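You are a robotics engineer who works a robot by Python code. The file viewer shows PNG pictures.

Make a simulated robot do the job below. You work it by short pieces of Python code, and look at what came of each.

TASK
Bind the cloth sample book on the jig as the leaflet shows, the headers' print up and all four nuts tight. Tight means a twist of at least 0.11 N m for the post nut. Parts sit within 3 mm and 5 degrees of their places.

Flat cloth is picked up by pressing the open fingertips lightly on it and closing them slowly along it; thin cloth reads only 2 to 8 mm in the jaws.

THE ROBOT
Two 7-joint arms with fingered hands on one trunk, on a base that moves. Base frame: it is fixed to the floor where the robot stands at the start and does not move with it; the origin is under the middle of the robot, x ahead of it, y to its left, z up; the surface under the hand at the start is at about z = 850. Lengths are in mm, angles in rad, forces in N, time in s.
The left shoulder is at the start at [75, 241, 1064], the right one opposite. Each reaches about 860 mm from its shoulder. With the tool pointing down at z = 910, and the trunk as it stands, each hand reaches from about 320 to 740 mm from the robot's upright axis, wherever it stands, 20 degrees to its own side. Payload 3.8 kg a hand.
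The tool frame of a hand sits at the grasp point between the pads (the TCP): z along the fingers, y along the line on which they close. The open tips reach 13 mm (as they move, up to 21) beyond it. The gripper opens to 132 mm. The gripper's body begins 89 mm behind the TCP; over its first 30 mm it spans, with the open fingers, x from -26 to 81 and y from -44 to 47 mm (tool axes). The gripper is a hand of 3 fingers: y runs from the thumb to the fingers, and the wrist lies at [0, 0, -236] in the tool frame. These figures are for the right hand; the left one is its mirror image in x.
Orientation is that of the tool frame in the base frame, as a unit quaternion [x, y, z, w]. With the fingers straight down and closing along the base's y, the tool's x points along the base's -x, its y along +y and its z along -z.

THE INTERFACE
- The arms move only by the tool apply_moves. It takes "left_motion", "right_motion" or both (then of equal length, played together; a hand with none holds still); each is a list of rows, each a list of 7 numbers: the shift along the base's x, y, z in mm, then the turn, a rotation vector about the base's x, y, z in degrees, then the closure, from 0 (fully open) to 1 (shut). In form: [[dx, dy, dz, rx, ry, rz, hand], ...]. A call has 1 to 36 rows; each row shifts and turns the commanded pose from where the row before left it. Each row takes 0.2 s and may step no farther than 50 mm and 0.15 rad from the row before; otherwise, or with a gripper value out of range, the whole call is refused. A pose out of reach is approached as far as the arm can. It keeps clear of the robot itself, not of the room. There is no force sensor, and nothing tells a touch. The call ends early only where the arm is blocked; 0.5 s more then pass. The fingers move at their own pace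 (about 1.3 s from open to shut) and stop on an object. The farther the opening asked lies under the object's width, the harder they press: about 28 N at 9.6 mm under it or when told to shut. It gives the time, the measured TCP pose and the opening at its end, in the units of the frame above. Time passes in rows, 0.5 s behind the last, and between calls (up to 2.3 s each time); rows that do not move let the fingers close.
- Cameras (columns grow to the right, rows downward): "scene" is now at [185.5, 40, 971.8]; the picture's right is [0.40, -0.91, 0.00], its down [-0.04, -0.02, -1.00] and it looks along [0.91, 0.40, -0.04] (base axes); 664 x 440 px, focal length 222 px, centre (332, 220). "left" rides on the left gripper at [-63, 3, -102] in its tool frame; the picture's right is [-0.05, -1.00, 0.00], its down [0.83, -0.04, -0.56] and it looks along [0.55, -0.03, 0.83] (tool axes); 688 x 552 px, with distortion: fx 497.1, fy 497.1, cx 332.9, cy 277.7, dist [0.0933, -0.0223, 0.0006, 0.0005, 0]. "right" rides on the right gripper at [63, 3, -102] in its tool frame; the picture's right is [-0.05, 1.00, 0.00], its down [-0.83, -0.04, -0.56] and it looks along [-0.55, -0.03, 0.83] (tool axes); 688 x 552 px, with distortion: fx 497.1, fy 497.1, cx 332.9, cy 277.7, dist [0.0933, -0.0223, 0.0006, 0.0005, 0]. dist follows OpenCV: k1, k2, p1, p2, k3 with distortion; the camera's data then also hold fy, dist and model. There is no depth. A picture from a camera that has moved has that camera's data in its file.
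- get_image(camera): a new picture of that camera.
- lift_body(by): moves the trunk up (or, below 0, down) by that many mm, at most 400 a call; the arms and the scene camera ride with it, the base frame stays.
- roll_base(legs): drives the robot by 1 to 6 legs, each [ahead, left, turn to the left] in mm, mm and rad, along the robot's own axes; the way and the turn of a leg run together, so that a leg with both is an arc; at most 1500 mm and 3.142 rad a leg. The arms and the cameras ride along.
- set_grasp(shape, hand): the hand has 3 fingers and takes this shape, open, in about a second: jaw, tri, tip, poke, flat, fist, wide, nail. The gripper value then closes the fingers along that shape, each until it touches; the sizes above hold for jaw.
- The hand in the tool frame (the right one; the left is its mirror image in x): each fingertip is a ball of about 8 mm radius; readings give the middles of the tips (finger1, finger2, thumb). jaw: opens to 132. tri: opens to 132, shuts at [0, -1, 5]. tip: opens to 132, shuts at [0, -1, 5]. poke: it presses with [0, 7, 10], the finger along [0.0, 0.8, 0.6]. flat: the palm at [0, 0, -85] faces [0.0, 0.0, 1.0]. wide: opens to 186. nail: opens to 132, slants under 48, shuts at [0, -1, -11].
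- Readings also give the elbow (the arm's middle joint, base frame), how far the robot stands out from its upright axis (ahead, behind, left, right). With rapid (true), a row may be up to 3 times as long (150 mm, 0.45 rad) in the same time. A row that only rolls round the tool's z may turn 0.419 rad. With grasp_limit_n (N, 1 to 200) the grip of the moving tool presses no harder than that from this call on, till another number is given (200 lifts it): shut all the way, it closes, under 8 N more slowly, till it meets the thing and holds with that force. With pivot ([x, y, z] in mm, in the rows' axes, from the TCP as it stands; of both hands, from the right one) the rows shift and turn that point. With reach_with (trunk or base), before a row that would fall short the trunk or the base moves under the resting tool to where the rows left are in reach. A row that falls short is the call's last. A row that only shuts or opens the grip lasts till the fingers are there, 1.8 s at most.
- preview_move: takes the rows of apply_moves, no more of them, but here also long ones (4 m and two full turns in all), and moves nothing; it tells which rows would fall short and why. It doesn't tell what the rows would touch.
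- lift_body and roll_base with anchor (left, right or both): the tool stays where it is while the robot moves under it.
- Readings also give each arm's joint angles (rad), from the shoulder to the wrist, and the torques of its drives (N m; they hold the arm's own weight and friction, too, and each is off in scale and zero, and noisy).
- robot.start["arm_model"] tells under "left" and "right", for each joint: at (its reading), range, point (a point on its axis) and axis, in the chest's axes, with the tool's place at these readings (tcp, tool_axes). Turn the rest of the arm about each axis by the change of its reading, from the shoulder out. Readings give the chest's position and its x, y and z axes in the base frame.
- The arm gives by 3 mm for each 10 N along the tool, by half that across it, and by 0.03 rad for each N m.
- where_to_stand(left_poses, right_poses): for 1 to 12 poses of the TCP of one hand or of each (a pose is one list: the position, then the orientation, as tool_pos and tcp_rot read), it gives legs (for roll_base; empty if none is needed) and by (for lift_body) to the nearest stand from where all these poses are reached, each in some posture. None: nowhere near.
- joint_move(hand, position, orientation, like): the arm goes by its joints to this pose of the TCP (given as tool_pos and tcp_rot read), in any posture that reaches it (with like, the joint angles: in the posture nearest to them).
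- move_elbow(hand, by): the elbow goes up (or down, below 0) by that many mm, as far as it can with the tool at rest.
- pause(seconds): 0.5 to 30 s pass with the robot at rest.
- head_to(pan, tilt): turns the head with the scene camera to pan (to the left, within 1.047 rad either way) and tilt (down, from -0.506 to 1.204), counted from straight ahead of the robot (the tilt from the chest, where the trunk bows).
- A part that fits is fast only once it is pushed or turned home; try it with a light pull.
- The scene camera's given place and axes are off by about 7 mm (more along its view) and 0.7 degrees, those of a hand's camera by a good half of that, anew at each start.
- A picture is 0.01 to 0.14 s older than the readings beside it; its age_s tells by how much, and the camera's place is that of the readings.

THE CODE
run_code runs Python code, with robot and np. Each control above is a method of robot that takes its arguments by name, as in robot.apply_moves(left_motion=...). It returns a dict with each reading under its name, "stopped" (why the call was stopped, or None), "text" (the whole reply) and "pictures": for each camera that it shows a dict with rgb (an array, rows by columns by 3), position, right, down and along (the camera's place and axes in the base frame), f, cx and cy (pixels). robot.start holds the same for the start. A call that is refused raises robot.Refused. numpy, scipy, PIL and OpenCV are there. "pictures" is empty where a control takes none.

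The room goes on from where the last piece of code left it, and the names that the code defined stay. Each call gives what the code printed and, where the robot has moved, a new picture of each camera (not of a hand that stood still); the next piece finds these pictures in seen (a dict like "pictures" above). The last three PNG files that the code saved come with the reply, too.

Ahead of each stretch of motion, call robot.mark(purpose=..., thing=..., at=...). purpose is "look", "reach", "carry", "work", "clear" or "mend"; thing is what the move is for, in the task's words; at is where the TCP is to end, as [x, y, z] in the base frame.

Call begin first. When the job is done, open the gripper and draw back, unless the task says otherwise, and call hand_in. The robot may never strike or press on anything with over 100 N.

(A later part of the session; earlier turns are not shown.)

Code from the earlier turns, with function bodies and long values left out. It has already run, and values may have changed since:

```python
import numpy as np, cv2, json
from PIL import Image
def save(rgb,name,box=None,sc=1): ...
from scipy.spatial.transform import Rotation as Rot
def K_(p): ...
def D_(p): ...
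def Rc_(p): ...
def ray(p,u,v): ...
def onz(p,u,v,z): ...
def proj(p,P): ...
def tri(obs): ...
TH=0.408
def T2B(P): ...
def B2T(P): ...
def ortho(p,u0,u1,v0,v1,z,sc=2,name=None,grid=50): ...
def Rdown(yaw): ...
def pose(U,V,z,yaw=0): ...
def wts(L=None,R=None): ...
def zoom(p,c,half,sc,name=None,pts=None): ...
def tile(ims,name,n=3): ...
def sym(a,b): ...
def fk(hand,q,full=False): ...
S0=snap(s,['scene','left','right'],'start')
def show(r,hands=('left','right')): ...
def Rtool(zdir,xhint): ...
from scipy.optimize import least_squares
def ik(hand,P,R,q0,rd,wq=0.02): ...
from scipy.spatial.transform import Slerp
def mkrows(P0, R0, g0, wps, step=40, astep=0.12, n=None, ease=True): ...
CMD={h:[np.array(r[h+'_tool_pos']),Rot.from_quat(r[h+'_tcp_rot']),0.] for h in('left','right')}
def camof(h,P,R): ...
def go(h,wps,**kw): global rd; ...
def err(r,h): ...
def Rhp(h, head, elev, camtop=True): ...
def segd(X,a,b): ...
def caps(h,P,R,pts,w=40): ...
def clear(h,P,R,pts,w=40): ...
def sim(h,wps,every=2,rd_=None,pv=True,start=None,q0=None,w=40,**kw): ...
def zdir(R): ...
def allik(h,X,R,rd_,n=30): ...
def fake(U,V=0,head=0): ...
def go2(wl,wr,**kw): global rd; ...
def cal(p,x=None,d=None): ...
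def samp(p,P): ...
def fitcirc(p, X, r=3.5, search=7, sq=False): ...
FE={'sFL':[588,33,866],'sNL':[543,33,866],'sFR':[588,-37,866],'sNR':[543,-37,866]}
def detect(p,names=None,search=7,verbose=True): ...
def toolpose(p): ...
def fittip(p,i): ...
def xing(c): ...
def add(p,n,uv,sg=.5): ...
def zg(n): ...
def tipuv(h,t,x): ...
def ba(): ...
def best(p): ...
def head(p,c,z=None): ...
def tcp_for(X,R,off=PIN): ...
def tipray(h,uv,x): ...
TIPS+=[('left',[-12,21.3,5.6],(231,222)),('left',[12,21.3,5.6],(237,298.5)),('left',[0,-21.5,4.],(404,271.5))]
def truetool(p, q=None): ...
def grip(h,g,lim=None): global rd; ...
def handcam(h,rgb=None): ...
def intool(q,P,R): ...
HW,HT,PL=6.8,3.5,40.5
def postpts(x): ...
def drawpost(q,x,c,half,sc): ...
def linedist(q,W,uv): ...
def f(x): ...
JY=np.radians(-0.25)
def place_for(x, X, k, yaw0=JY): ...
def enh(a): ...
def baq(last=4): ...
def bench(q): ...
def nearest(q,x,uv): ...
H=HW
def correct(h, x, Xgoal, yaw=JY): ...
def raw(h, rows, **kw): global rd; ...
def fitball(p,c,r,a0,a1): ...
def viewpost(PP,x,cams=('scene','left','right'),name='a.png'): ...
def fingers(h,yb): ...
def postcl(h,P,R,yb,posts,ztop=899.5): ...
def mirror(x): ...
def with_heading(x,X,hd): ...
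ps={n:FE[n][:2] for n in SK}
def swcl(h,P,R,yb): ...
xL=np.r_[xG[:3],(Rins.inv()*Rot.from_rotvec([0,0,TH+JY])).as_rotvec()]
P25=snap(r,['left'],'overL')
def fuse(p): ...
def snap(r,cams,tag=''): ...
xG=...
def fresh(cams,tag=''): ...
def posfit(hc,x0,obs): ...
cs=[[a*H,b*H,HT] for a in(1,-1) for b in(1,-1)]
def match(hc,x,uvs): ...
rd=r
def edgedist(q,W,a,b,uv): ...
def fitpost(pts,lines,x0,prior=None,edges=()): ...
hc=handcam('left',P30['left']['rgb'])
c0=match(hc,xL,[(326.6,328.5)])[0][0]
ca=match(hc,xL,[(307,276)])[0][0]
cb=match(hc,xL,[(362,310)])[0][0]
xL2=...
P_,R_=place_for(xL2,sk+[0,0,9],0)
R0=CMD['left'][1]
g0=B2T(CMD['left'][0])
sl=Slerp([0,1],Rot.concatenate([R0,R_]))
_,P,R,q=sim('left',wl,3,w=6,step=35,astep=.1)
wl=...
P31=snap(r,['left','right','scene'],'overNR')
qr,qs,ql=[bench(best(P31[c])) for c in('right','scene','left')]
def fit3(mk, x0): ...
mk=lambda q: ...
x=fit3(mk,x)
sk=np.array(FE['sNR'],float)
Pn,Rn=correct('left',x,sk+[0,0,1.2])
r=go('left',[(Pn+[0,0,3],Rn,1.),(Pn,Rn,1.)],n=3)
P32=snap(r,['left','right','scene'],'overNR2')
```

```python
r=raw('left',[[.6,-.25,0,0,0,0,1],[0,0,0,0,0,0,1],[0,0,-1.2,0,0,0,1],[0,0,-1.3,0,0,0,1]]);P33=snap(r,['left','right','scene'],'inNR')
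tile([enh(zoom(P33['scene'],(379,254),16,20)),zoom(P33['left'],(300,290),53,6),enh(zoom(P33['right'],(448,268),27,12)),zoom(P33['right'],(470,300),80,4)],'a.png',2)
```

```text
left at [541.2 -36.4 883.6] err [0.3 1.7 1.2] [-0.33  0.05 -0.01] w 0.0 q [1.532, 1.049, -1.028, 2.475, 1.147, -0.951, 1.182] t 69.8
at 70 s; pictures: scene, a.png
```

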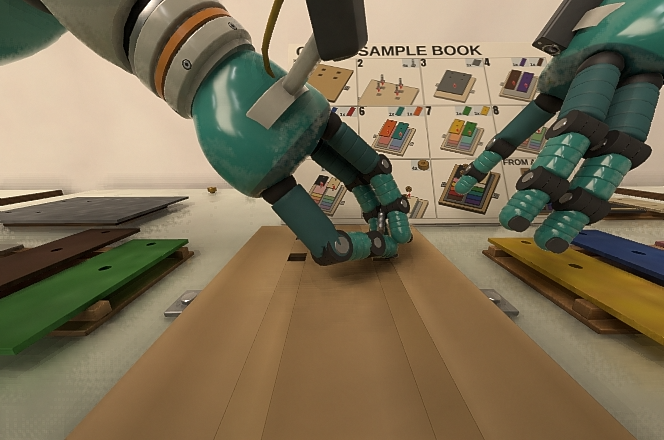

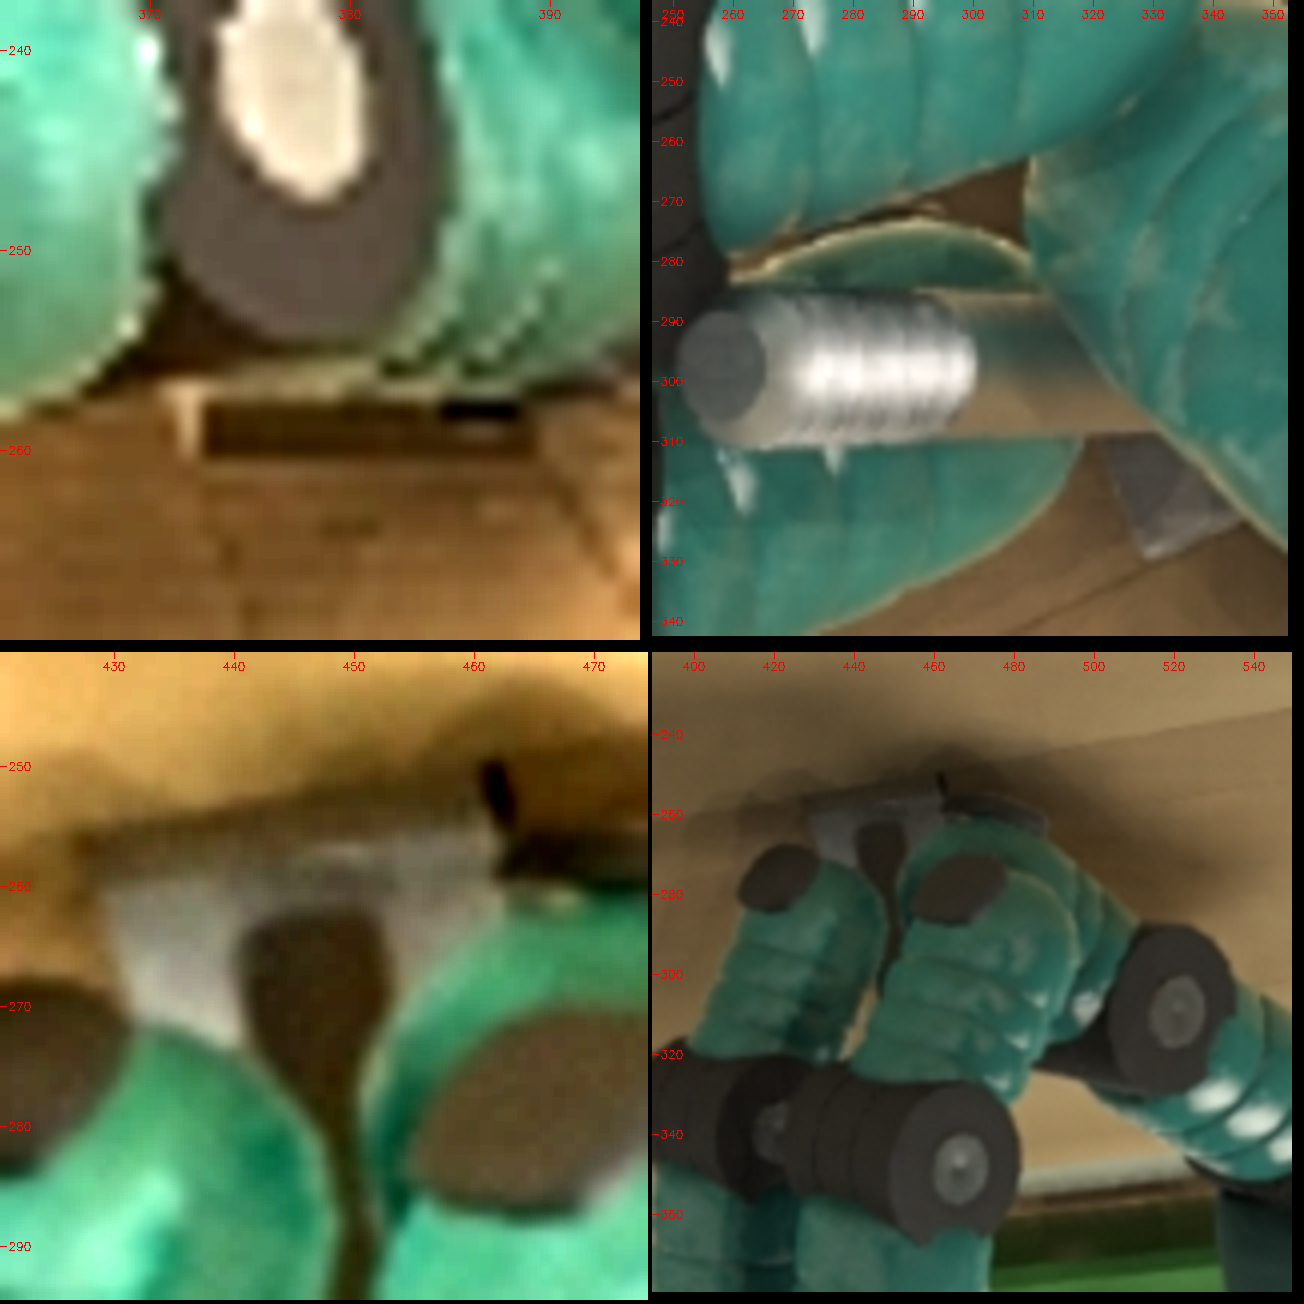

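```python
robot.mark(purpose="work",thing="post",at=list(CMD['left'][0]+[0,0,-1.6]))
r=raw('left',[[-.15,0,-1.6,0,0,0,1]])
robot.mark(purpose="clear",thing="post",at=list(CMD['left'][0]+[0,0,48]))
r=raw('left',[[0,0,0,0,0,0,.94],[0,0,2.5,0,0,0,.92],[0,0,6,0,0,0,.9],[0,0,12,0,0,0,.89],[0,0,15,0,0,0,.89],[0,0,12.5,0,0,0,.89]])
P34=snap(r,['left','right','scene'],'relNR')
zoom(P34['right'],(410,320),112,4,'a.png');
```

```text
left at [540.6 -37.5 880.4] err [-0.1  0.6 -0.4] [-0.33  0.05 -0.01] w 0.0 q [1.531, 1.044, -1.031, 2.473, 1.14, -0.951, 1.183] t 70.4
left at [541.4 -36.3 928.2] err [ 0.7  1.8 -0.6] [-0.28  0.29 -0.1 ] w 15.7 q [1.637, 1.07, -0.965, 2.478, 1.292, -0.983, 1.204] t 72.7
at 73 s; pictures: scene, left, a.png
```

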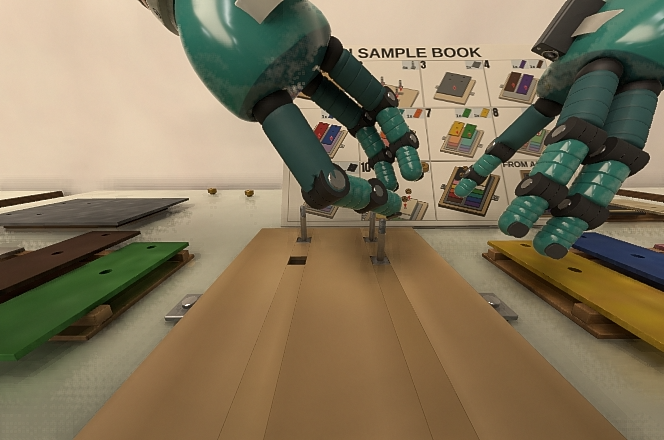

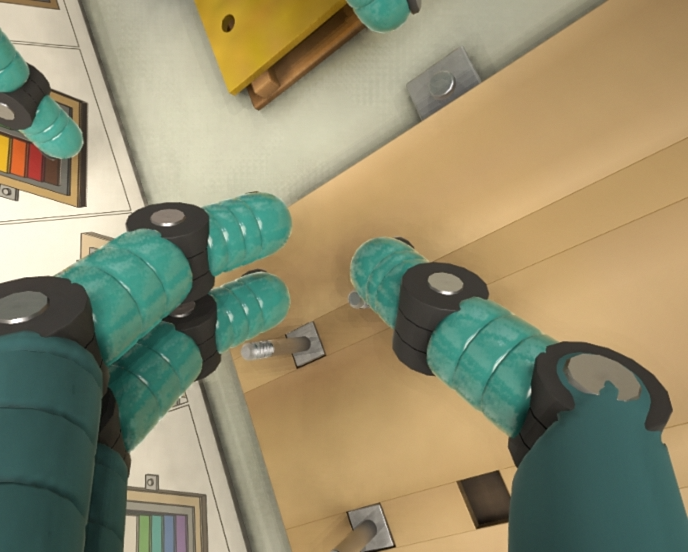

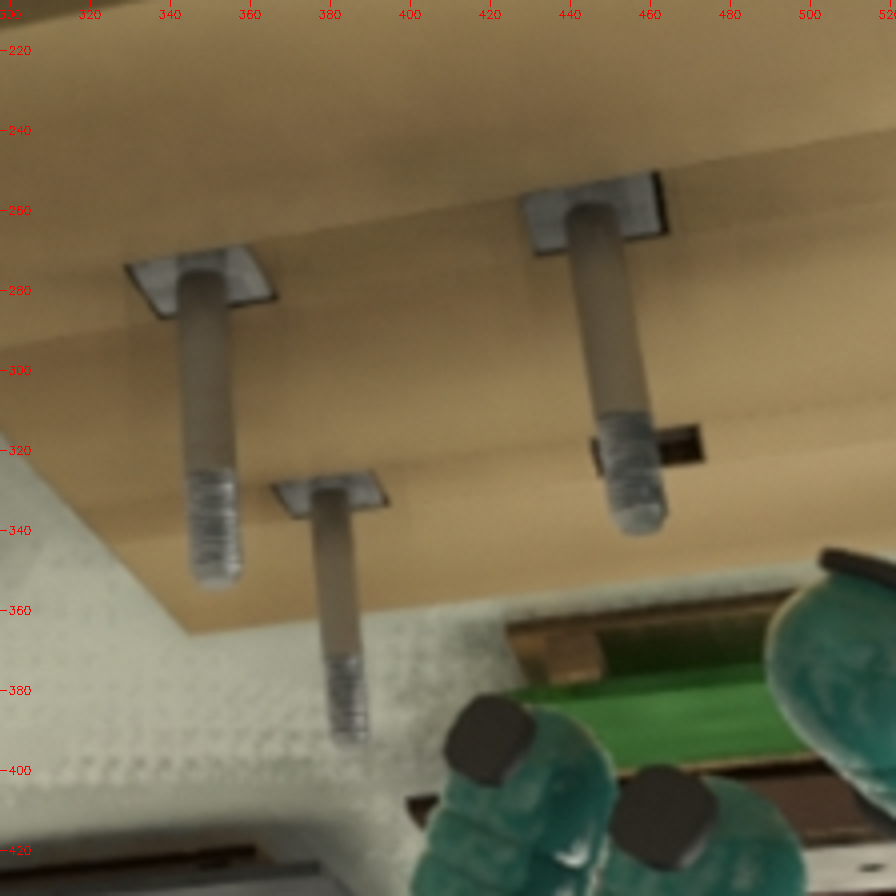

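```python
xm=mirror(xG);xm[:3]=[-16.2,-5.3,17.6]
Pins,Rins=with_heading(xm,np.array(FE['sNL'])+[0,0,6],84)
xR=np.r_[xm[:3],(Rins.inv()*Rot.from_rotvec([0,0,TH+JY])).as_rotvec()]
XR=np.array([371.5,-376,849.0])
gR,RR=place_for(xR,XR,0,np.radians(13.3));z=zdir(RR);print(gR,np.degrees(np.arctan2(z[1],z[0])))
Rmid1=Rhp('right',10,80,False);Rmid2=Rtool([0,0.3,-.95],[-.5,.85,0])
wr=[((520,-230,950),Rmid1,.2),((440,-330,945),Rmid2,.5),(gR+[0,0,45],RR,.7)]
_=sim('right',wr+[(gR,RR,.88)],3,w=40,astep=.14)
Ro=Rhp('left',-90,14)
wl=[((545,50,945),Slerp([0,1],Rot.concatenate([CMD['left'][1],Ro]))(.4),.6),((550,140,910),Ro,0.)]
_=sim('left',wl,3,w=132)
```

```text
[ 366.57860991 -377.32492746  872.96485942] 97.55000000000001
0 [ 570. -135.  912.] [ 1.98  1.63 -1.38  2.44  1.81 -0.94 -1.65] 0.0 0.0 elb [ 419. -513. 1159.] wr [ 541. -242. 1121.] [(68, 'tip-leaf'), (74, 'fing-table')]
3 [ 558. -162.  928.] [ 1.82  1.67 -1.08  2.51  1.78 -1.12 -1.24] 0.3 0.1 elb [ 404. -522. 1153.] wr [ 514. -244. 1146.] [(89, 'tip-leaf'), (94, 'fing-table')]
6 [ 541. -195.  943.] [ 1.21  1.1  -0.07  2.51  1.72 -2.01 -0.68] 2.2 0.7 elb [ 475. -474.  985.] wr [ 496. -241. 1171.] [(75, 'upper-table'), (85, 'fore-table')]
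9 [ 522. -228.  950.] [ 1.3   1.27 -0.17  2.51  1.84 -2.01 -0.28] 4.7 1.5 elb [ 463. -496. 1035.] wr [ 490. -239. 1185.] [(119, 'fing-table'), (121, 'fing-table')]
12 [ 501. -259.  950.] [ 1.02  1.46  0.08  2.51  1.96 -1.88 -0.07] 0.3 0.1 elb [ 397. -535. 1052.] wr [ 481. -280. 1184.] [(117, 'fing-table'), (125, 'fing-table')]
15 [ 478. -291.  948.] [ 0.67  1.37  0.48  2.48  2.03 -1.98  0.19] 0.0 0.0 elb [ 353. -546. 1008.] wr [ 472. -332. 1181.] [(98, 'upper-table'), (108, 'fore-table')]
18 [ 447. -323.  946.] [ 0.32  1.28  0.85  2.45  2.1  -2.01  0.39] 0.0 0.0 elb [ 286. -553.  980.] wr [ 447. -390. 1172.] [(70, 'upper-table'), (80, 'fore-table')]
21 [ 384. -367.  933.] [-0.15  1.02  1.18  2.3   2.24 -2.01 -0.07] 0.0 0.0 elb [ 158. -531.  948.] wr [ 396. -502. 1127.] [(38, 'upper-table'), (48, 'fore-table')]
24 [ 367. -377.  873.] [-0.23  0.86  1.02  2.2   2.13 -2.01 -0.4 ] 0.0 0.0 elb [ 118. -502.  920.] wr [ 388. -541. 1042.] [(10, 'upper-table'), (17, 'fing-table')]
right hand would fall short: row 5, 6, 7, 8, 9 (row 5: joint 4, 6 at its end (1 is at the shoulder); short by 7.0 mm and 0.07 rad; another posture of the arm reaches the last pose; with reach_with the robot looks for a place from which the rows are in reach)
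right fingertips at the last pose, as now bent (base frame): [[510.0, -138.0, 906.0], [529.0, -143.0, 892.0], [447.0, -257.0, 840.0]]
0 [541. -38. 929.] [ 1.65  1.06 -0.97  2.47  1.29 -0.99  1.21] 0.0 0.0 elb [ 541.  422. 1047.] wr [ 511.  128. 1094.] [(44, 'fing-table'), (89, 'tip-leaf')]
3 [544.  33. 944.] [ 1.36  1.42 -0.76  2.47  1.77 -0.7   0.86] 0.0 0.0 elb [ 449.  511. 1061.] wr [ 533.  225. 1083.] [(66, 'fing-table'), (84, 'tip-leaf')]
6 [548.  99. 937.] [ 0.76  1.57 -0.37  2.35  2.41 -0.66  0.29] 0.0 0.0 elb [ 364.  550. 1052.] wr [ 548.  314. 1034.] [(68, 'tip-leaf'), (70, 'fing-table')]
9 [550. 140. 910.] [ 0.41  1.46 -0.17  2.21  2.64 -0.79  0.09] 0.0 0.0 elb [ 320.  556. 1008.] wr [550. 369. 967.] [(42, 'wrist-table'), (44, 'fing-table')]
every row is in reach
left fingertips at the last pose, as now bent (base frame): [[466.0, 346.0, 921.0], [464.0, 352.0, 897.0], [435.0, 337.0, 909.0]]
at 73 s; pictures: scene
```

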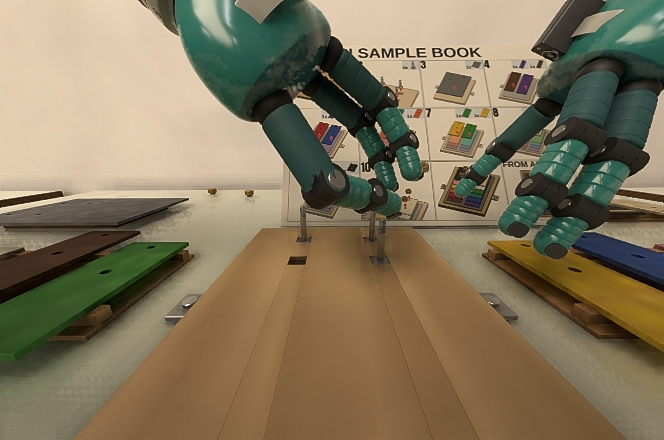

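```python
def roll(R,deg): return R*Rot.from_rotvec([0,0,np.radians(deg)])
R0=CMD['right'][1]
print(np.degrees((R0.inv()*RR).as_rotvec()))
def blend(R0,R1,t,spin):
    # swing the tool axis by the short way, and roll about it by the given total (deg) plus the remainder
    z0,z1=R0.apply([0,0,1]),R1.apply([0,0,1]);ax=np.cross(z0,z1);an=np.arctan2(np.linalg.norm(ax),z0@z1);sw=ax/max(np.linalg.norm(ax),1e-9)*an
    tot=np.degrees(((Rot.from_rotvec(sw)*R0).inv()*R1).as_rotvec()[2]);tot+=360*np.round((spin-tot)/360)
    ts,tr=(t,t) if np.isscalar(t) else t
    return roll(Rot.from_rotvec(sw*ts)*R0,tot*tr)
wr=[((565,-190,945),blend(R0,RR,(.2,.35),180),.2),((535,-265,950),blend(R0,RR,(.6,.7),180),.4),((460,-335,940),blend(R0,RR,(.9,.92),180),.6),(gR+[0,0,45],RR,.7)]
_=sim('right',wr+[(gR,RR,.88)],3,w=40,astep=.145)
Ro=Rhp('left',-100,18)
wl=[((550,50,945),Slerp([0,1],Rot.concatenate([CMD['left'][1],Ro]))(.4),.6),((565,135,908),Ro,0.)]
_=sim('left',wl,3,w=132)
```

```text
[-23.8524871    9.59604822 124.50469198]
0 [ 570. -135.  912.] [ 1.98  1.63 -1.38  2.44  1.81 -0.94 -1.65] 0.0 0.0 elb [ 419. -513. 1159.] wr [ 541. -242. 1121.] [(68, 'tip-leaf'), (74, 'fing-table')]
3 [ 569. -157.  931.] [ 2.    1.72 -1.37  2.41  1.97 -0.97 -1.48] 0.0 0.0 elb [ 391. -524. 1166.] wr [ 546. -269. 1138.] [(80, 'tip-leaf'), (88, 'fing-leaf')]
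6 [ 565. -188.  945.] [ 2.    1.85 -1.38  2.37  2.12 -1.   -1.28] 0.0 0.0 elb [ 353. -535. 1169.] wr [ 546. -308. 1148.] [(94, 'tip-leaf'), (95, 'fing-table')]
9 [ 555. -224.  949.] [ 1.98  1.96 -1.41  2.31  2.29 -1.06 -1.12] 0.0 0.0 elb [ 318. -542. 1170.] wr [ 549. -354. 1146.] [(91, 'fing-table'), (111, 'tip-leaf')]
12 [ 534. -267.  950.] [ 1.93  2.11 -1.47  2.25  2.44 -1.13 -0.99] 0.0 0.0 elb [ 271. -544. 1173.] wr [ 536. -411. 1138.] [(89, 'fing-table'), (137, 'tip-leaf')]
15 [ 474. -326.  942.] [ 1.85  2.33 -1.56  2.22  2.56 -1.28 -0.92] 0.0 0.0 elb [ 201. -532. 1181.] wr [ 489. -482. 1119.] [(83, 'fing-table'), (123, 'fing-table')]
18 [ 369. -376.  922.] [ 1.39  2.57 -1.57  2.21  2.72 -1.33 -1.26] 5.3 1.8 elb [ 158. -481. 1249.] wr [ 401. -543. 1085.] [(66, 'fing-table'), (96, 'fing-table')]
20 [ 367. -377.  873.] [ 1.38  2.51 -1.71  2.23  2.67 -1.18 -1.32] 0.0 0.0 elb [ 171. -492. 1241.] wr [ 388. -541. 1042.] [(17, 'fing-table'), (46, 'fing-table')]
right hand would fall short: row 18 (row 18: joint 2 at its end (1 is at the shoulder); short by 31.0 mm and 0.052 rad; another posture of the arm reaches the last pose; with reach_with the robot looks for a place from which the rows are in reach)
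right fingertips at the last pose, as now bent (base frame): [[510.0, -138.0, 906.0], [529.0, -143.0, 892.0], [447.0, -257.0, 840.0]]
0 [541. -38. 929.] [ 1.65  1.06 -0.97  2.47  1.29 -0.99  1.21] 0.0 0.0 elb [ 541.  422. 1047.] wr [ 511.  128. 1094.] [(44, 'fing-table'), (89, 'tip-leaf')]
3 [549.  42. 945.] [ 1.33  1.41 -0.71  2.41  1.91 -0.78  0.72] 0.0 0.0 elb [ 449.  511. 1055.] wr [ 551.  232. 1086.] [(70, 'fing-table'), (79, 'tip-leaf')]
6 [560. 110. 930.] [ 0.88  1.48 -0.45  2.19  2.46 -0.88  0.24] 0.0 0.0 elb [ 385.  541. 1031.] wr [ 590.  323. 1028.] [(54, 'tip-leaf'), (65, 'fing-leaf')]
8 [565. 135. 908.] [ 0.74  1.43 -0.42  2.07  2.59 -0.98  0.13] 0.0 0.0 elb [ 371.  542. 1007.] wr [604. 356. 981.] [(44, 'fing-table'), (49, 'wrist-table')]
every row is in reach
left fingertips at the last pose, as now bent (base frame): [[481.0, 344.0, 918.0], [480.0, 351.0, 895.0], [449.0, 341.0, 907.0]]
at 73 s; pictures: scene
```

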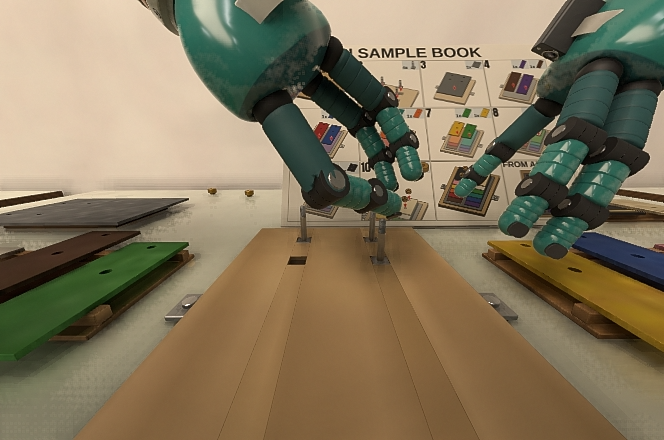

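```python
for hd in(75,85,115,125,135,145,155,165,175):
    P,R=with_heading(xm,np.array(FE['sNL'])+[0,0,-4],hd);q,e,ea,pts=ik('right',T2B(P),R,np.array([1.5,1,-1,2.3,1.7,-1,.5]),rd)
    P2_,R2=with_heading(xm,XR,hd+13.5);q2,e2,_,_=ik('right',T2B(P2_+[0,0,45]),R2,np.array([1.5,2.1,-1.5,2.2,2.3,-1.5,-1.4]),rd)
    print(hd,postcl('right',P,R,15,[ps[k] for k in('sFR','sFL','sNR')])[0],postcl('right',P,R,8,[ps[k] for k in('sFR','sFL','sNR')])[0],q.round(2),round(e,1),clear('right',T2B(P),R,pts),'| pick',swcl('right',P2_,R2,17),q2.round(2),round(e2,1))
```

```text
75 9.7 15.9 [ 1.37  0.91 -0.84  2.49  1.08 -1.2   1.41] 0.0 [(27, 'fing-table'), (50, 'upper-table')] | pick 17.4 [ 1.21  2.57 -1.58  2.2   2.86 -1.24 -1.34] 13.1
85 5.9 12.3 [ 1.44  0.99 -0.9   2.41  1.29 -1.04  1.16] 0.0 [(27, 'fing-table'), (56, 'fing-table')] | pick 16.9 [ 1.36  2.57 -1.57  2.21  2.72 -1.32 -1.28] 3.8
115 -0.6 -0.3 [ 1.54  0.95 -0.95  2.1   1.86 -1.1   0.31] 0.0 [(27, 'fing-table'), (56, 'fing-table')] | pick 22.3 [ 1.53  2.37 -1.48  2.19  2.5  -1.56 -1.32] 0.0
125 -8.5 -5.9 [ 1.55  0.88 -0.94  1.99  1.95 -1.24  0.1 ] 0.0 [(27, 'fing-table'), (56, 'fing-table')] | pick 26.0 [ 1.54  2.3  -1.44  2.2   2.44 -1.63 -1.35] 0.0
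135 -9.5 -5.4 [ 1.57  0.81 -0.94  1.87  2.02 -1.38 -0.07] 0.0 [(27, 'fing-table'), (56, 'fing-table')] | pick 19.4 [ 1.56  2.23 -1.4   2.21  2.39 -1.69 -1.38] 0.0
145 -1.6 1.4 [ 1.61  0.73 -0.94  1.76  2.06 -1.51 -0.23] 0.0 [(27, 'fing-table'), (40, 'fore-leaf')] | pick 11.2 [ 1.58  2.16 -1.37  2.24  2.33 -1.75 -1.42] 0.0
155 4.1 7.0 [ 1.65  0.65 -0.95  1.65  2.08 -1.64 -0.37] 0.0 [(27, 'fore-leaf'), (27, 'fing-table')] | pick 5.7 [ 1.61  2.09 -1.34  2.27  2.28 -1.81 -1.45] 0.0
165 3.7 7.6 [ 1.69  0.57 -0.97  1.54  2.08 -1.77 -0.51] 0.0 [(18, 'fore-leaf'), (20, 'wrist-leaf')] | pick 3.7 [ 1.64  2.03 -1.32  2.32  2.23 -1.86 -1.49] 0.0
175 6.7 10.7 [ 1.73  0.49 -0.99  1.45  2.07 -1.89 -0.65] 0.0 [(13, 'fore-leaf'), (15, 'wrist-leaf')] | pick 3.8 [ 1.67  1.97 -1.31  2.37  2.18 -1.91 -1.52] 0.0
at 73 s; pictures: none, as the robot has not moved
```

```python
Pins,Rins=with_heading(xm,np.array(FE['sNL'])+[0,0,6],76)
xR=np.r_[xm[:3],(Rins.inv()*Rot.from_rotvec([0,0,TH+JY])).as_rotvec()]
gR,RR=place_for(xR,XR,0,np.radians(13.3))
wr=[((570,-190,945),blend(R0,RR,(.2,.35),180),.2),((550,-265,950),blend(R0,RR,(.6,.7),180),.4),((490,-335,945),blend(R0,RR,(.9,.92),180),.6),(gR+[50,0,55],RR,.7)]
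Ro=Rhp('left',-96,18)
wl=[((570,50,948),Slerp([0,1],Rot.concatenate([CMD['left'][1],Ro]))(.4),.6),((605,140,912),Ro,0.)]
robot.mark(purpose="reach",thing="front right post",at=list(T2B(gR)))
r=go2(wl,wr,astep=.145)
def base(legs,**kw):
    global rd
    b0=np.array(rd['robot x, y, heading']);r=robot.roll_base(legs=legs,**kw);b1=np.array(r['robot x, y, heading'])
    if r['stopped'] or 'short' in r['text']: print(r['text'])
    dR=Rot.from_rotvec([0,0,b1[2]-b0[2]])
    for h in CMD:
        if kw.get('anchor') in(h,'both'): continue
        Pp=dR.apply(CMD[h][0]-np.r_[b0[:2],0])+np.r_[b1[:2],0];CMD[h][0]=(Pp+2*np.array(r[h+'_tool_pos']))/3;CMD[h][1]=dR*CMD[h][1];err(r,h)
    print('base',B2T(np.r_[b1[:2],0]).round(1),b1[2]);rd=r;return r
r=base([[-50,0,0]]);P35=snap(r,['left','right','scene'],'overR')
x=np.r_[XR,0,0,np.radians(13.3)];q=bench(cal(P35['right']))
c=proj(q,XR+[0,0,16])[0];tile([zoom(q,c,45,8),drawpost(q,x,c,45,8)],'a.png')
```

```text
left at [605.7 140.3 912. ] err [0.7 0.3 0. ] [-0.24 -0.01  0.39] w 131.9 q [0.81, 1.41, -0.445, 1.979, 2.588, -0.974, 0.157] t 76.8
right at [ 416.3 -375.7  927.5] err [-0.1  0.9 -0.5] [ 0.21 -0.06 -0.05] w 36.9 q [1.773, 2.56, -1.695, 2.194, 2.604, -1.342, -0.888] t 76.8
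left at [554.1 140.6 912.5] err [ 0.6 -1.5  0.2] [-0.25  0.01  0.09] w 132.0 q [0.812, 1.41, -0.447, 1.981, 2.588, -0.974, 0.159] t 78.3
right at [ 364.9 -375.4  928.1] err [-0.1 -1.1  0. ] [ 0.03  0.11 -0.27] w 39.4 q [1.773, 2.559, -1.693, 2.192, 2.604, -1.342, -0.887] t 78.3
base [139.9   1.4   0. ] 0.406
at 78 s; pictures: scene, right, left, a.png
```

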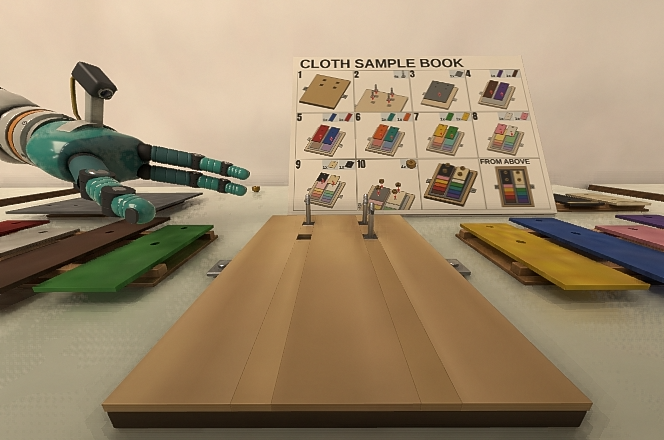

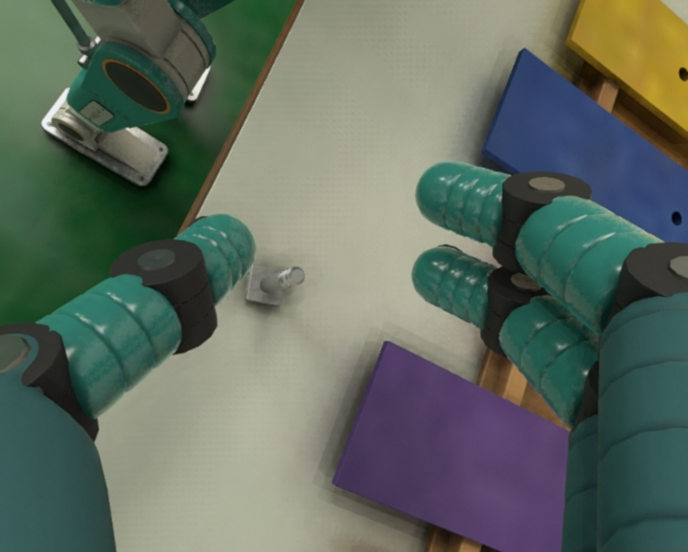

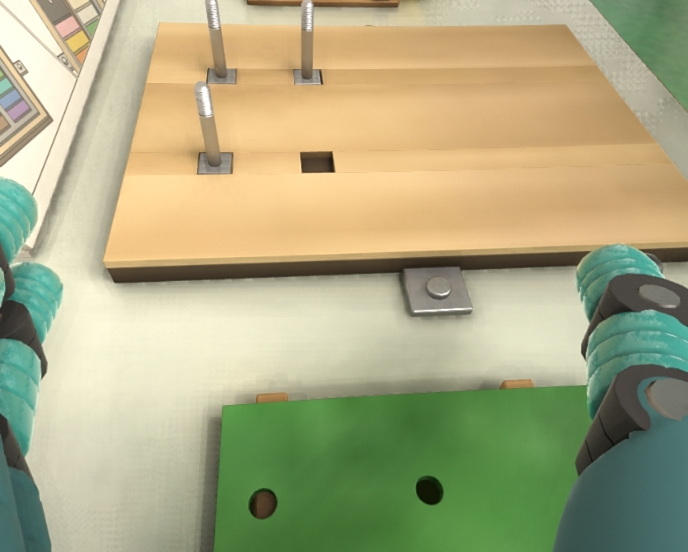

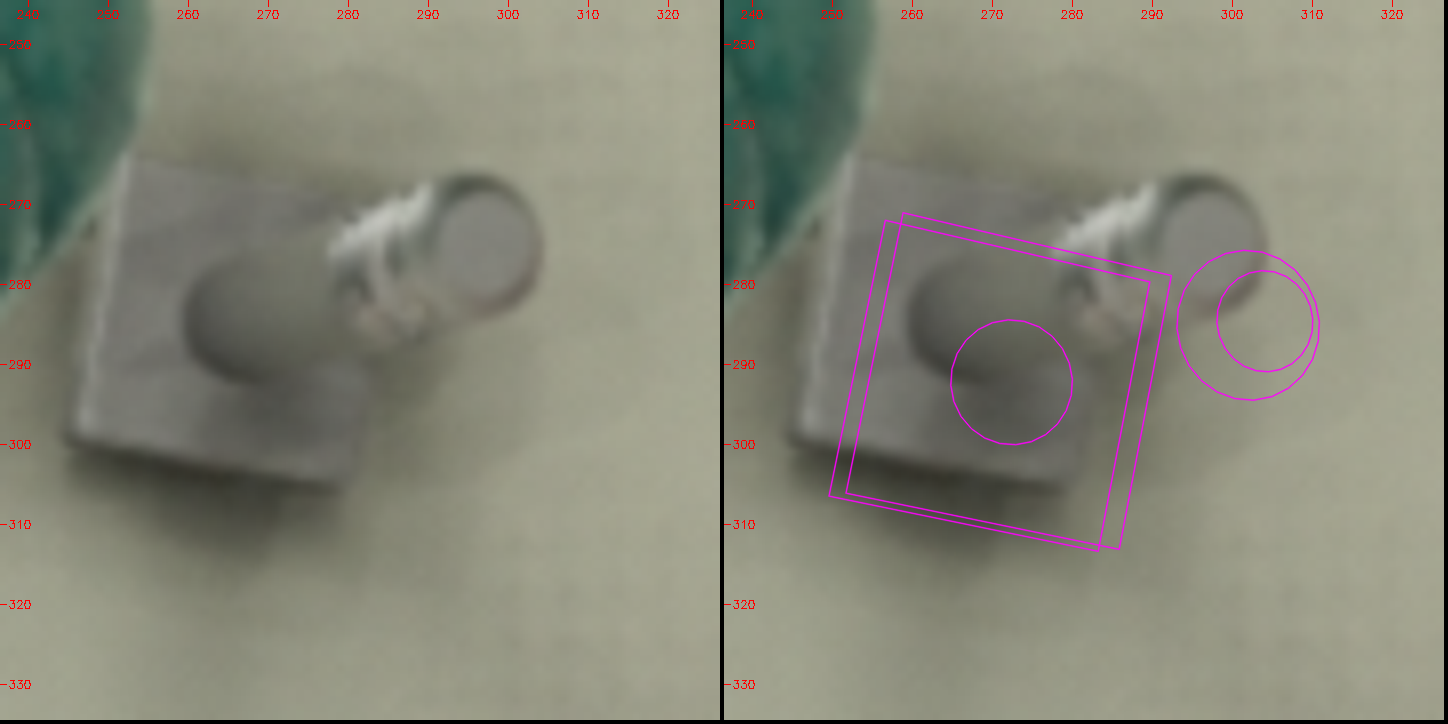

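```python
Lb=[fitball(P25['left'],(207,220),30,-70,60),fitball(P25['left'],(213,298),27,-60,60),fitball(P25['left'],(431,270),31,150,280)]
Rb=[fitball(P35['right'],(447,194),30,120,250),fitball(P35['right'],(441,274),27,120,240),fitball(P35['right'],(224,247),31,-100,30)]
print(Lb,Rb,sep='\n')
# compare inner extreme points, which do not depend on the fitted radius
for l,r_,xx,sg in zip(Lb,Rb,(-11.5,11.5,0),(1,1,-1)):
    R0_=(30,27,31)[(-11.5,11.5,0).index(xx)]
    ul=(l[0][0]+sg*(l[1]-R0_),l[0][1]);ur=(r_[0][0]-sg*(r_[1]-R0_),r_[0][1])
    t=tipray('left',ul,xx);print(t.round(1),tipray('right',ur,-xx).round(1));TIPS.append(('right',[-t[0],t[1],t[2]],ur))
FE['headR']=[371.5,-376,852.5];FE['tipR']=[371.5,-376,889.5];p=P35['right']
cR=[(252.3,263.5),(286,271),(279.7,305),(246,298.5)]
add(p,'headR',xing(cR),.5);add(p,'tipR',(297.5,274.6),.4);add(S0['right'],'headR',(38.5,211.4),.7)
detect(p,['yellowN','blueN'],5);detect(P35['left'],['greenF','greenN','sNL'],5);detect(P35['scene'],['sNL'],4)
baq(4);print(FE['headR'],FE['tipR'],head(p,cR))
Pt,Rt=truetool(p);off=B2T(Pt-CMD['right'][0]);print('off',off,np.degrees(B2T((Rt*CMD['right'][1].inv()).as_rotvec())))
```

```text
[(array([201.45839682, 218.10412471]), np.float64(32.11558713225661), np.float64(0.21296886092080491)), (array([212.49362734, 298.07416424]), np.float64(26.727851081434068), np.float64(0.16575768146340408)), (array([430.73559596, 267.86996046]), np.float64(28.73363143211403), np.float64(0.20393770727740268))]
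[(array([448.40857433, 192.00094676]), np.float64(28.792637114791546), np.float64(0.2981040527347609)), (array([442.33715739, 275.11191887]), np.float64(27.4577970637903), np.float64(0.14116656960386642)), (array([220.86036256, 246.50457429]), np.float64(30.764826207909987), np.float64(0.13716287031297547))]
[-11.5  27.9   6.6] [11.5 27.8  9.4]
[11.5 27.6  5.9] [-11.5  27.5   7.9]
[  0.  -29.3   6.8] [  0.  -29.5   8.2]
76 right overR blueN(544.8,-252.1 r3.52 e0.04)
75 left overR greenF(570.3,178.2 r3.69 e0.03) greenN(525.4,178.3 r3.68 e0.04) sNL(545.4,34.6 r7.43 e0.05)
77 scene overR sNL(547.4,35.4 r7.57 e0.27)
68 scene overNR2 1 rms 0.0 d [-0.04  0.05 -0.02 -0.   -0.   -0.  ]
75 left overR 3 rms 0.03 d [-0.75 -0.25 -0.07 -0.01 -0.02  0.01]
76 right overR 3 rms 0.02 d [ 0.49  0.77 -0.13 -0.05  0.04  0.03]
77 scene overR 1 rms 0.01 d [ 0.04  0.16 -0.01 -0.01  0.   -0.  ]
scene [ -6.25  -3.27 -10.66  -0.49  -0.22   0.15]
left [ 2.33 -4.13 -1.99  0.01  0.43  0.27]
right [-1.02  1.23 -0.45 -0.08  0.44 -0.  ]
{'nut': 863.96, 'head': 852.9, 'tip': 889.93, 'board': 866.0, 'jig': 863.61, 'hdr': 865.29, 'sw': 865.56} {'sFL': [591.47, 35.37], 'sNL': [546.39, 35.48], 'sFR': [591.26, -34.59], 'sNR': [546.2, -34.45]}
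[np.float64(369.5740392091952), np.float64(-375.74608392497095), np.float64(852.8996741333543)] [np.float64(369.72000866748283), np.float64(-375.43707092705245), np.float64(889.9286637307889)] (array([ 369.56, -375.69,  852.9 ]), np.float64(14.2), array([13.53, 13.51, 13.3 , 13.53]))
off [ 1.40948317 -1.50741663  0.23336259] [ 0.00316308 -0.08776682 -0.20682123]
at 78 s; pictures: none, as the robot has not moved
```

```python
hr=handcam('right')
def f(t):
    W=postpts(np.r_[t,xR[3:]]);return np.r_[proj(hr,W([0,0,PL]))[0]-[383.5,253.5],proj(hr,W([0,0,HT]))[0]-[321.8,267.5],(t-xR[:3])@hr['along']*5]
o=least_squares(f,xR[:3]);print(xR[:3],o.x.round(1),o.fun.round(1));xR[:3]=o.x
XR=np.array(FE['headR'],float)-[0,0,3.5]
gR,RR=place_for(xR,XR,0,np.radians(14));gR=gR-off
r=go('right',[(gR+[0,0,30],RR,.8,20),(gR,RR,.88,12)]);P36=snap(r,['right'],'atR')
tile([zoom(P36['right'],(345,262),70,5),drawpost(handcam('right',P36['right']['rgb']),xR,(345,262),70,5)],'a.png')
```

```text
[-16.2  -5.3  17.6] [-16.1  -5.7  17.7] [ 0.1 -1.9 -0.2  2.5  0.1]
right at [ 363.9 -375.8  874.3] err [ 0.3 -1.   1. ] [ 0.06  0.11 -0.13] w 16.5 q [1.759, 2.478, -1.864, 2.185, 2.546, -1.204, -0.998] t 79.7
at 80 s; pictures: scene, right, a.png
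```

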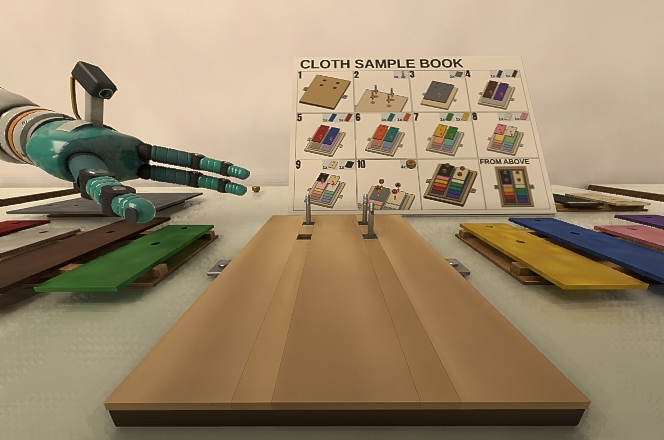

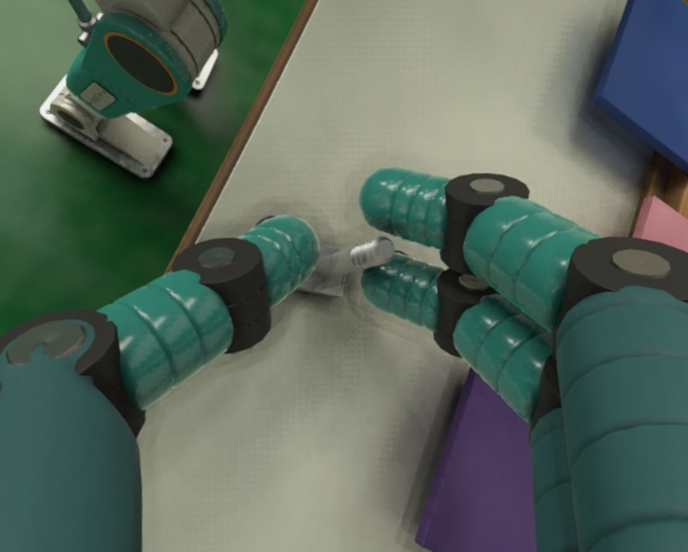

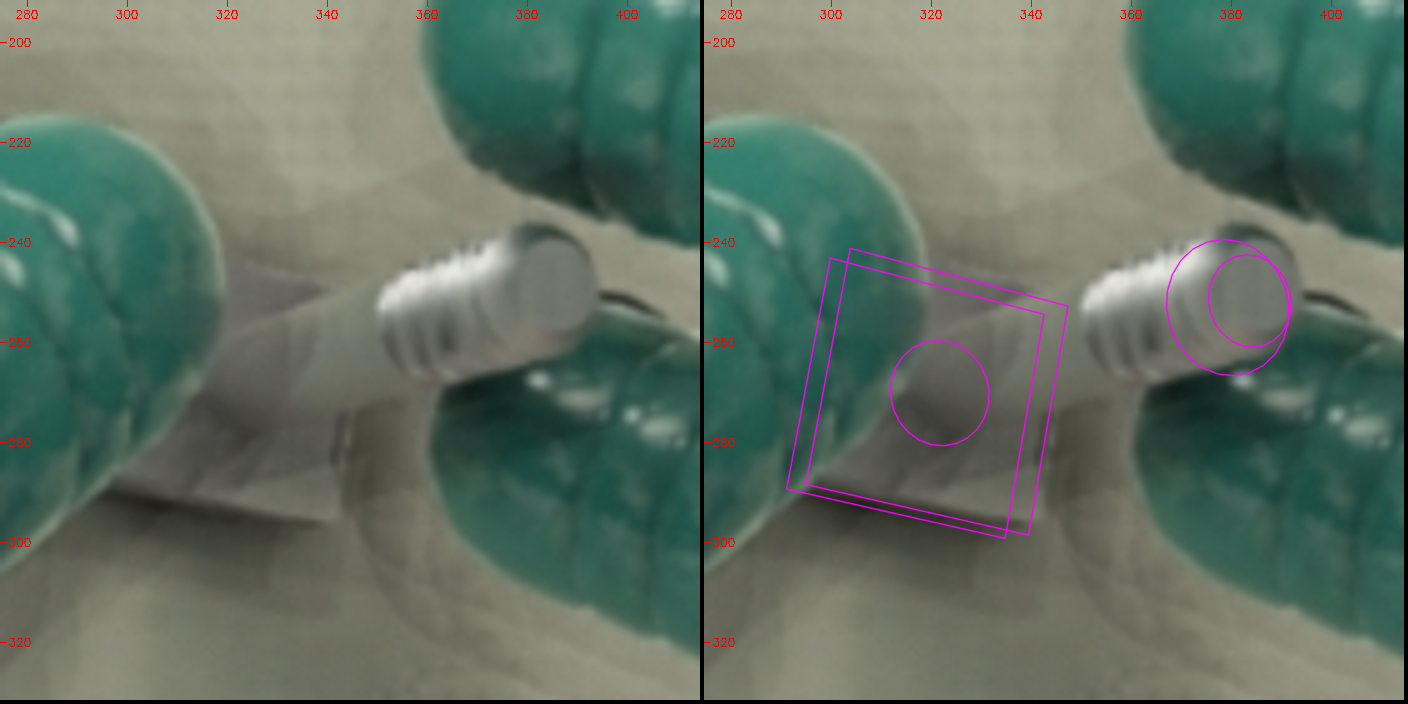

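```python
r=grip('right',1.0,7);P37=snap(r,['right'],'gripR')
robot.mark(purpose="carry",thing="post",at=list(T2B([543,35,885])))
r=raw('right',[[0,0,0,0,0,0,1],[0,0,2,0,0,0,1],[0,0,3,0,0,0,1]]);print(r['right_fingertips']);P38=snap(r,['right'],'liftR')
tile([zoom(P37['right'],(345,262),70,5),zoom(P38['right'],(345,262),70,5)],'a.png')
```

```text
right at [ 363.9 -375.8  874.4] err [ 0.3 -1.   1.1] [ 0.07 -0.04 -0.2 ] w 0.0 q [1.759, 2.48, -1.862, 2.185, 2.546, -1.204, -0.997] t 80.4
[[12.3, 8.8, 5.2], [-12.1, 9.7, 5.1], [-0.3, -9.1, 4.0]]
right at [ 363.6 -377.7  879.3] err [ 0.1 -2.8  1. ] [ 0.07 -0.04 -0.2 ] w 0.3 q [1.758, 2.489, -1.848, 2.187, 2.552, -1.216, -0.99] t 81.3
[[12.5, 4.1, 3.0], [-12.4, 8.6, 4.5], [0.0, -6.2, 2.9]]
at 81 s; pictures: scene, right, a.png
```

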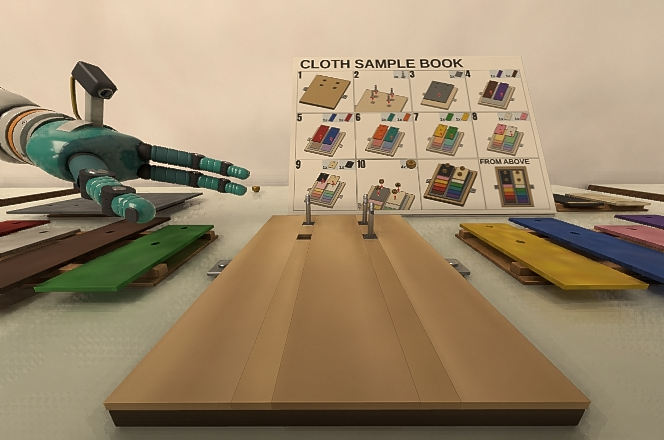

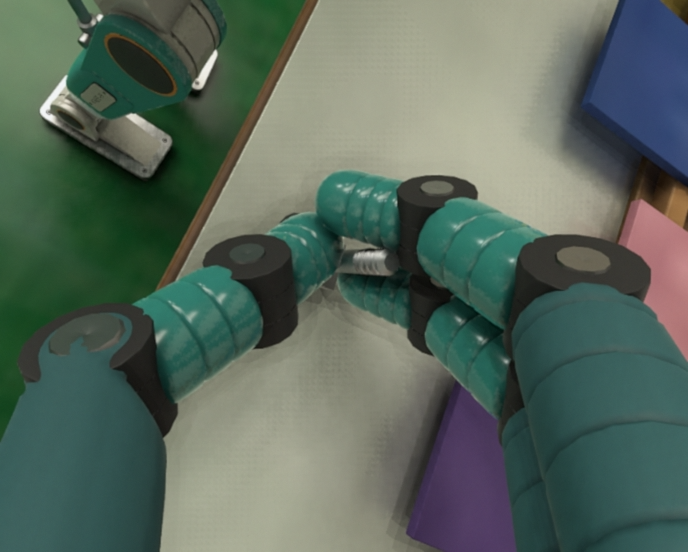

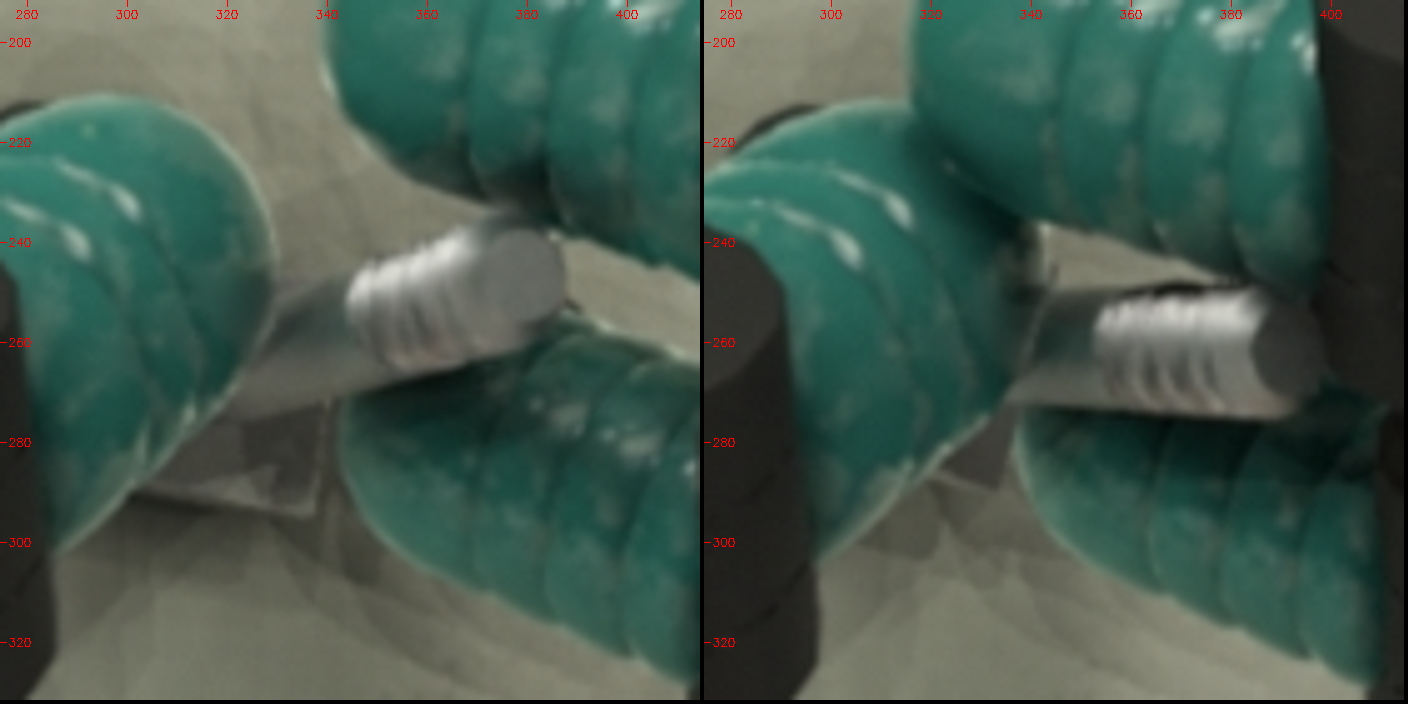

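```python
hr=handcam('right',P38['right']['rgb']);print(proj(hr,postpts(xR)(cs)).round())
c0=match(hr,xR,[(338,298)])[0][0];c1=match(hr,xR,[(347,252)])[0][0];c2=match(hr,xR,[(295,288)])[0][0]
xR2=fitpost([(hr,[0,0,PL],(391.5,262),.6),(hr,c0,(333.5,289.3),.5),(hr,c1,(345.5,243.5),1.5)],[(hr,uv) for uv in[(345,250.7),(340,272),(388,275.7)]],xR,np.array([1.5,3,1.2,.3,.3,.3]),[(hr,c0,c2,(322,286))])
print(xR2[:3].round(1),Rot.from_rotvec(xR2[3:]).as_matrix().T.round(2));Image.fromarray(drawpost(hr,xR2,(345,262),70,5)).save('a.png')
sk=np.array(FE['sNL'],float);oth=[ps[k] for k in('sFR','sFL','sNR')]
P_,R_=place_for(xR2,sk+[0,0,8],0);z=zdir(R_);print(P_,np.degrees(np.arctan2(z[1],z[0])),postcl('right',P_-[0,0,12],R_,15,oth))
R0=CMD['right'][1];g0=B2T(CMD['right'][0]);sl=Slerp([0,1],Rot.concatenate([R0,R_]))
wr=[(g0+[14,5,28],sl(.03),1.,20),((450,-290,925),sl(.15),1.),((515,-130,940),sl(.5),1.),((530,0,935),sl(.9),1.),(P_+[-2,-3,14],R_,1.),(P_,R_,1.,15)]
_,P,R,q=sim('right',wr,3,w=6,step=38,astep=.1)
print([postcl('right',B2T(P[i]),R[i],8,oth)[0] for i in range(len(P))]);print([B2T(P[i]+R[i].apply(xR2[:3])).round().tolist() for i in range(len(P)-8,len(P))])
```

```text
[[347. 253.]
 [339. 298.]
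 [304. 241.]
 [295. 288.]]
res [ 0.   1.   0.4  0.2 -0.6  0.4 -1.5 -0.6  0.3 -0.5  1.6 -0.3  1.7 -0.
  0.6 -0. ]
[-13.6  -6.7  19.7] [[-0.49  0.84  0.23]
 [ 0.75  0.27  0.6 ]
 [ 0.44  0.47 -0.77]]
[540.69429649  35.76964935 895.84523962] 68.34750708162764 (np.float64(10.4), np.float64(865.4))
0 [ 364. -375.  878.] [ 1.76  2.49 -1.85  2.19  2.55 -1.21 -0.99] 0.0 0.0 elb [ 103. -512. 1189.] wr [ 364. -540. 1047.] [(29, 'fing-table'), (44, 'fing-table')]
3 [ 394. -357.  914.] [ 1.78  2.46 -1.7   2.21  2.59 -1.23 -0.83] 0.0 0.0 elb [ 112. -516. 1190.] wr [ 391. -521. 1084.] [(65, 'fing-table'), (80, 'fing-table')]
6 [ 466. -262.  929.] [ 1.8   2.21 -1.51  2.34  2.53 -0.96 -0.42] 0.0 0.0 elb [ 190. -539. 1181.] wr [ 454. -424. 1101.] [(80, 'fing-table'), (96, 'fing-table')]
9 [ 508. -159.  939.] [ 1.87  1.88 -1.36  2.43  2.21 -0.75  0.19] 0.0 0.0 elb [ 292. -539. 1165.] wr [ 484. -315. 1115.] [(91, 'fing-table'), (108, 'fing-table')]
12 [524. -48. 938.] [ 2.01  1.46 -1.37  2.47  1.61 -0.72  1.03] 0.0 0.0 elb [ 415. -485. 1155.] wr [ 482. -196. 1117.] [(89, 'fing-table'), (108, 'fing-table')]
15 [540.  35. 902.] [ 1.99  1.09 -1.4   2.38  1.18 -0.85  1.48] 0.0 0.0 elb [ 498. -402. 1125.] wr [ 484. -106. 1083.] [(53, 'fing-table'), (73, 'fing-table')]
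16 [541.  36. 896.] [ 1.98  1.08 -1.41  2.37  1.15 -0.84  1.48] 0.0 0.0 elb [ 500. -401. 1121.] wr [ 485. -106. 1077.] [(47, 'fing-table'), (67, 'fing-table')]
every row is in reach
right fingertips at the last pose, as now bent (base frame): [[476.0, 256.0, 901.0], [497.0, 248.0, 891.0], [478.0, 244.0, 891.0]]
[np.float64(359.3), np.float64(357.9), np.float64(351.2), np.float64(331.6), np.float64(294.0), np.float64(254.5), np.float64(219.9), np.float64(184.3), np.float64(148.5), np.float64(113.8), np.float64(81.5), np.float64(52.9), np.float64(26.8), np.float64(26.1), np.float64(38.5), np.float64(21.4), np.float64(18.1)]
[[512.0, -157.0, 915.0], [520.0, -122.0, 915.0], [525.0, -85.0, 915.0], [529.0, -47.0, 914.0], [533.0, -12.0, 912.0], [541.0, 22.0, 898.0], [546.0, 35.0, 878.0], [546.0, 35.0, 872.0]]
at 81 s; pictures: scene, a.png
```

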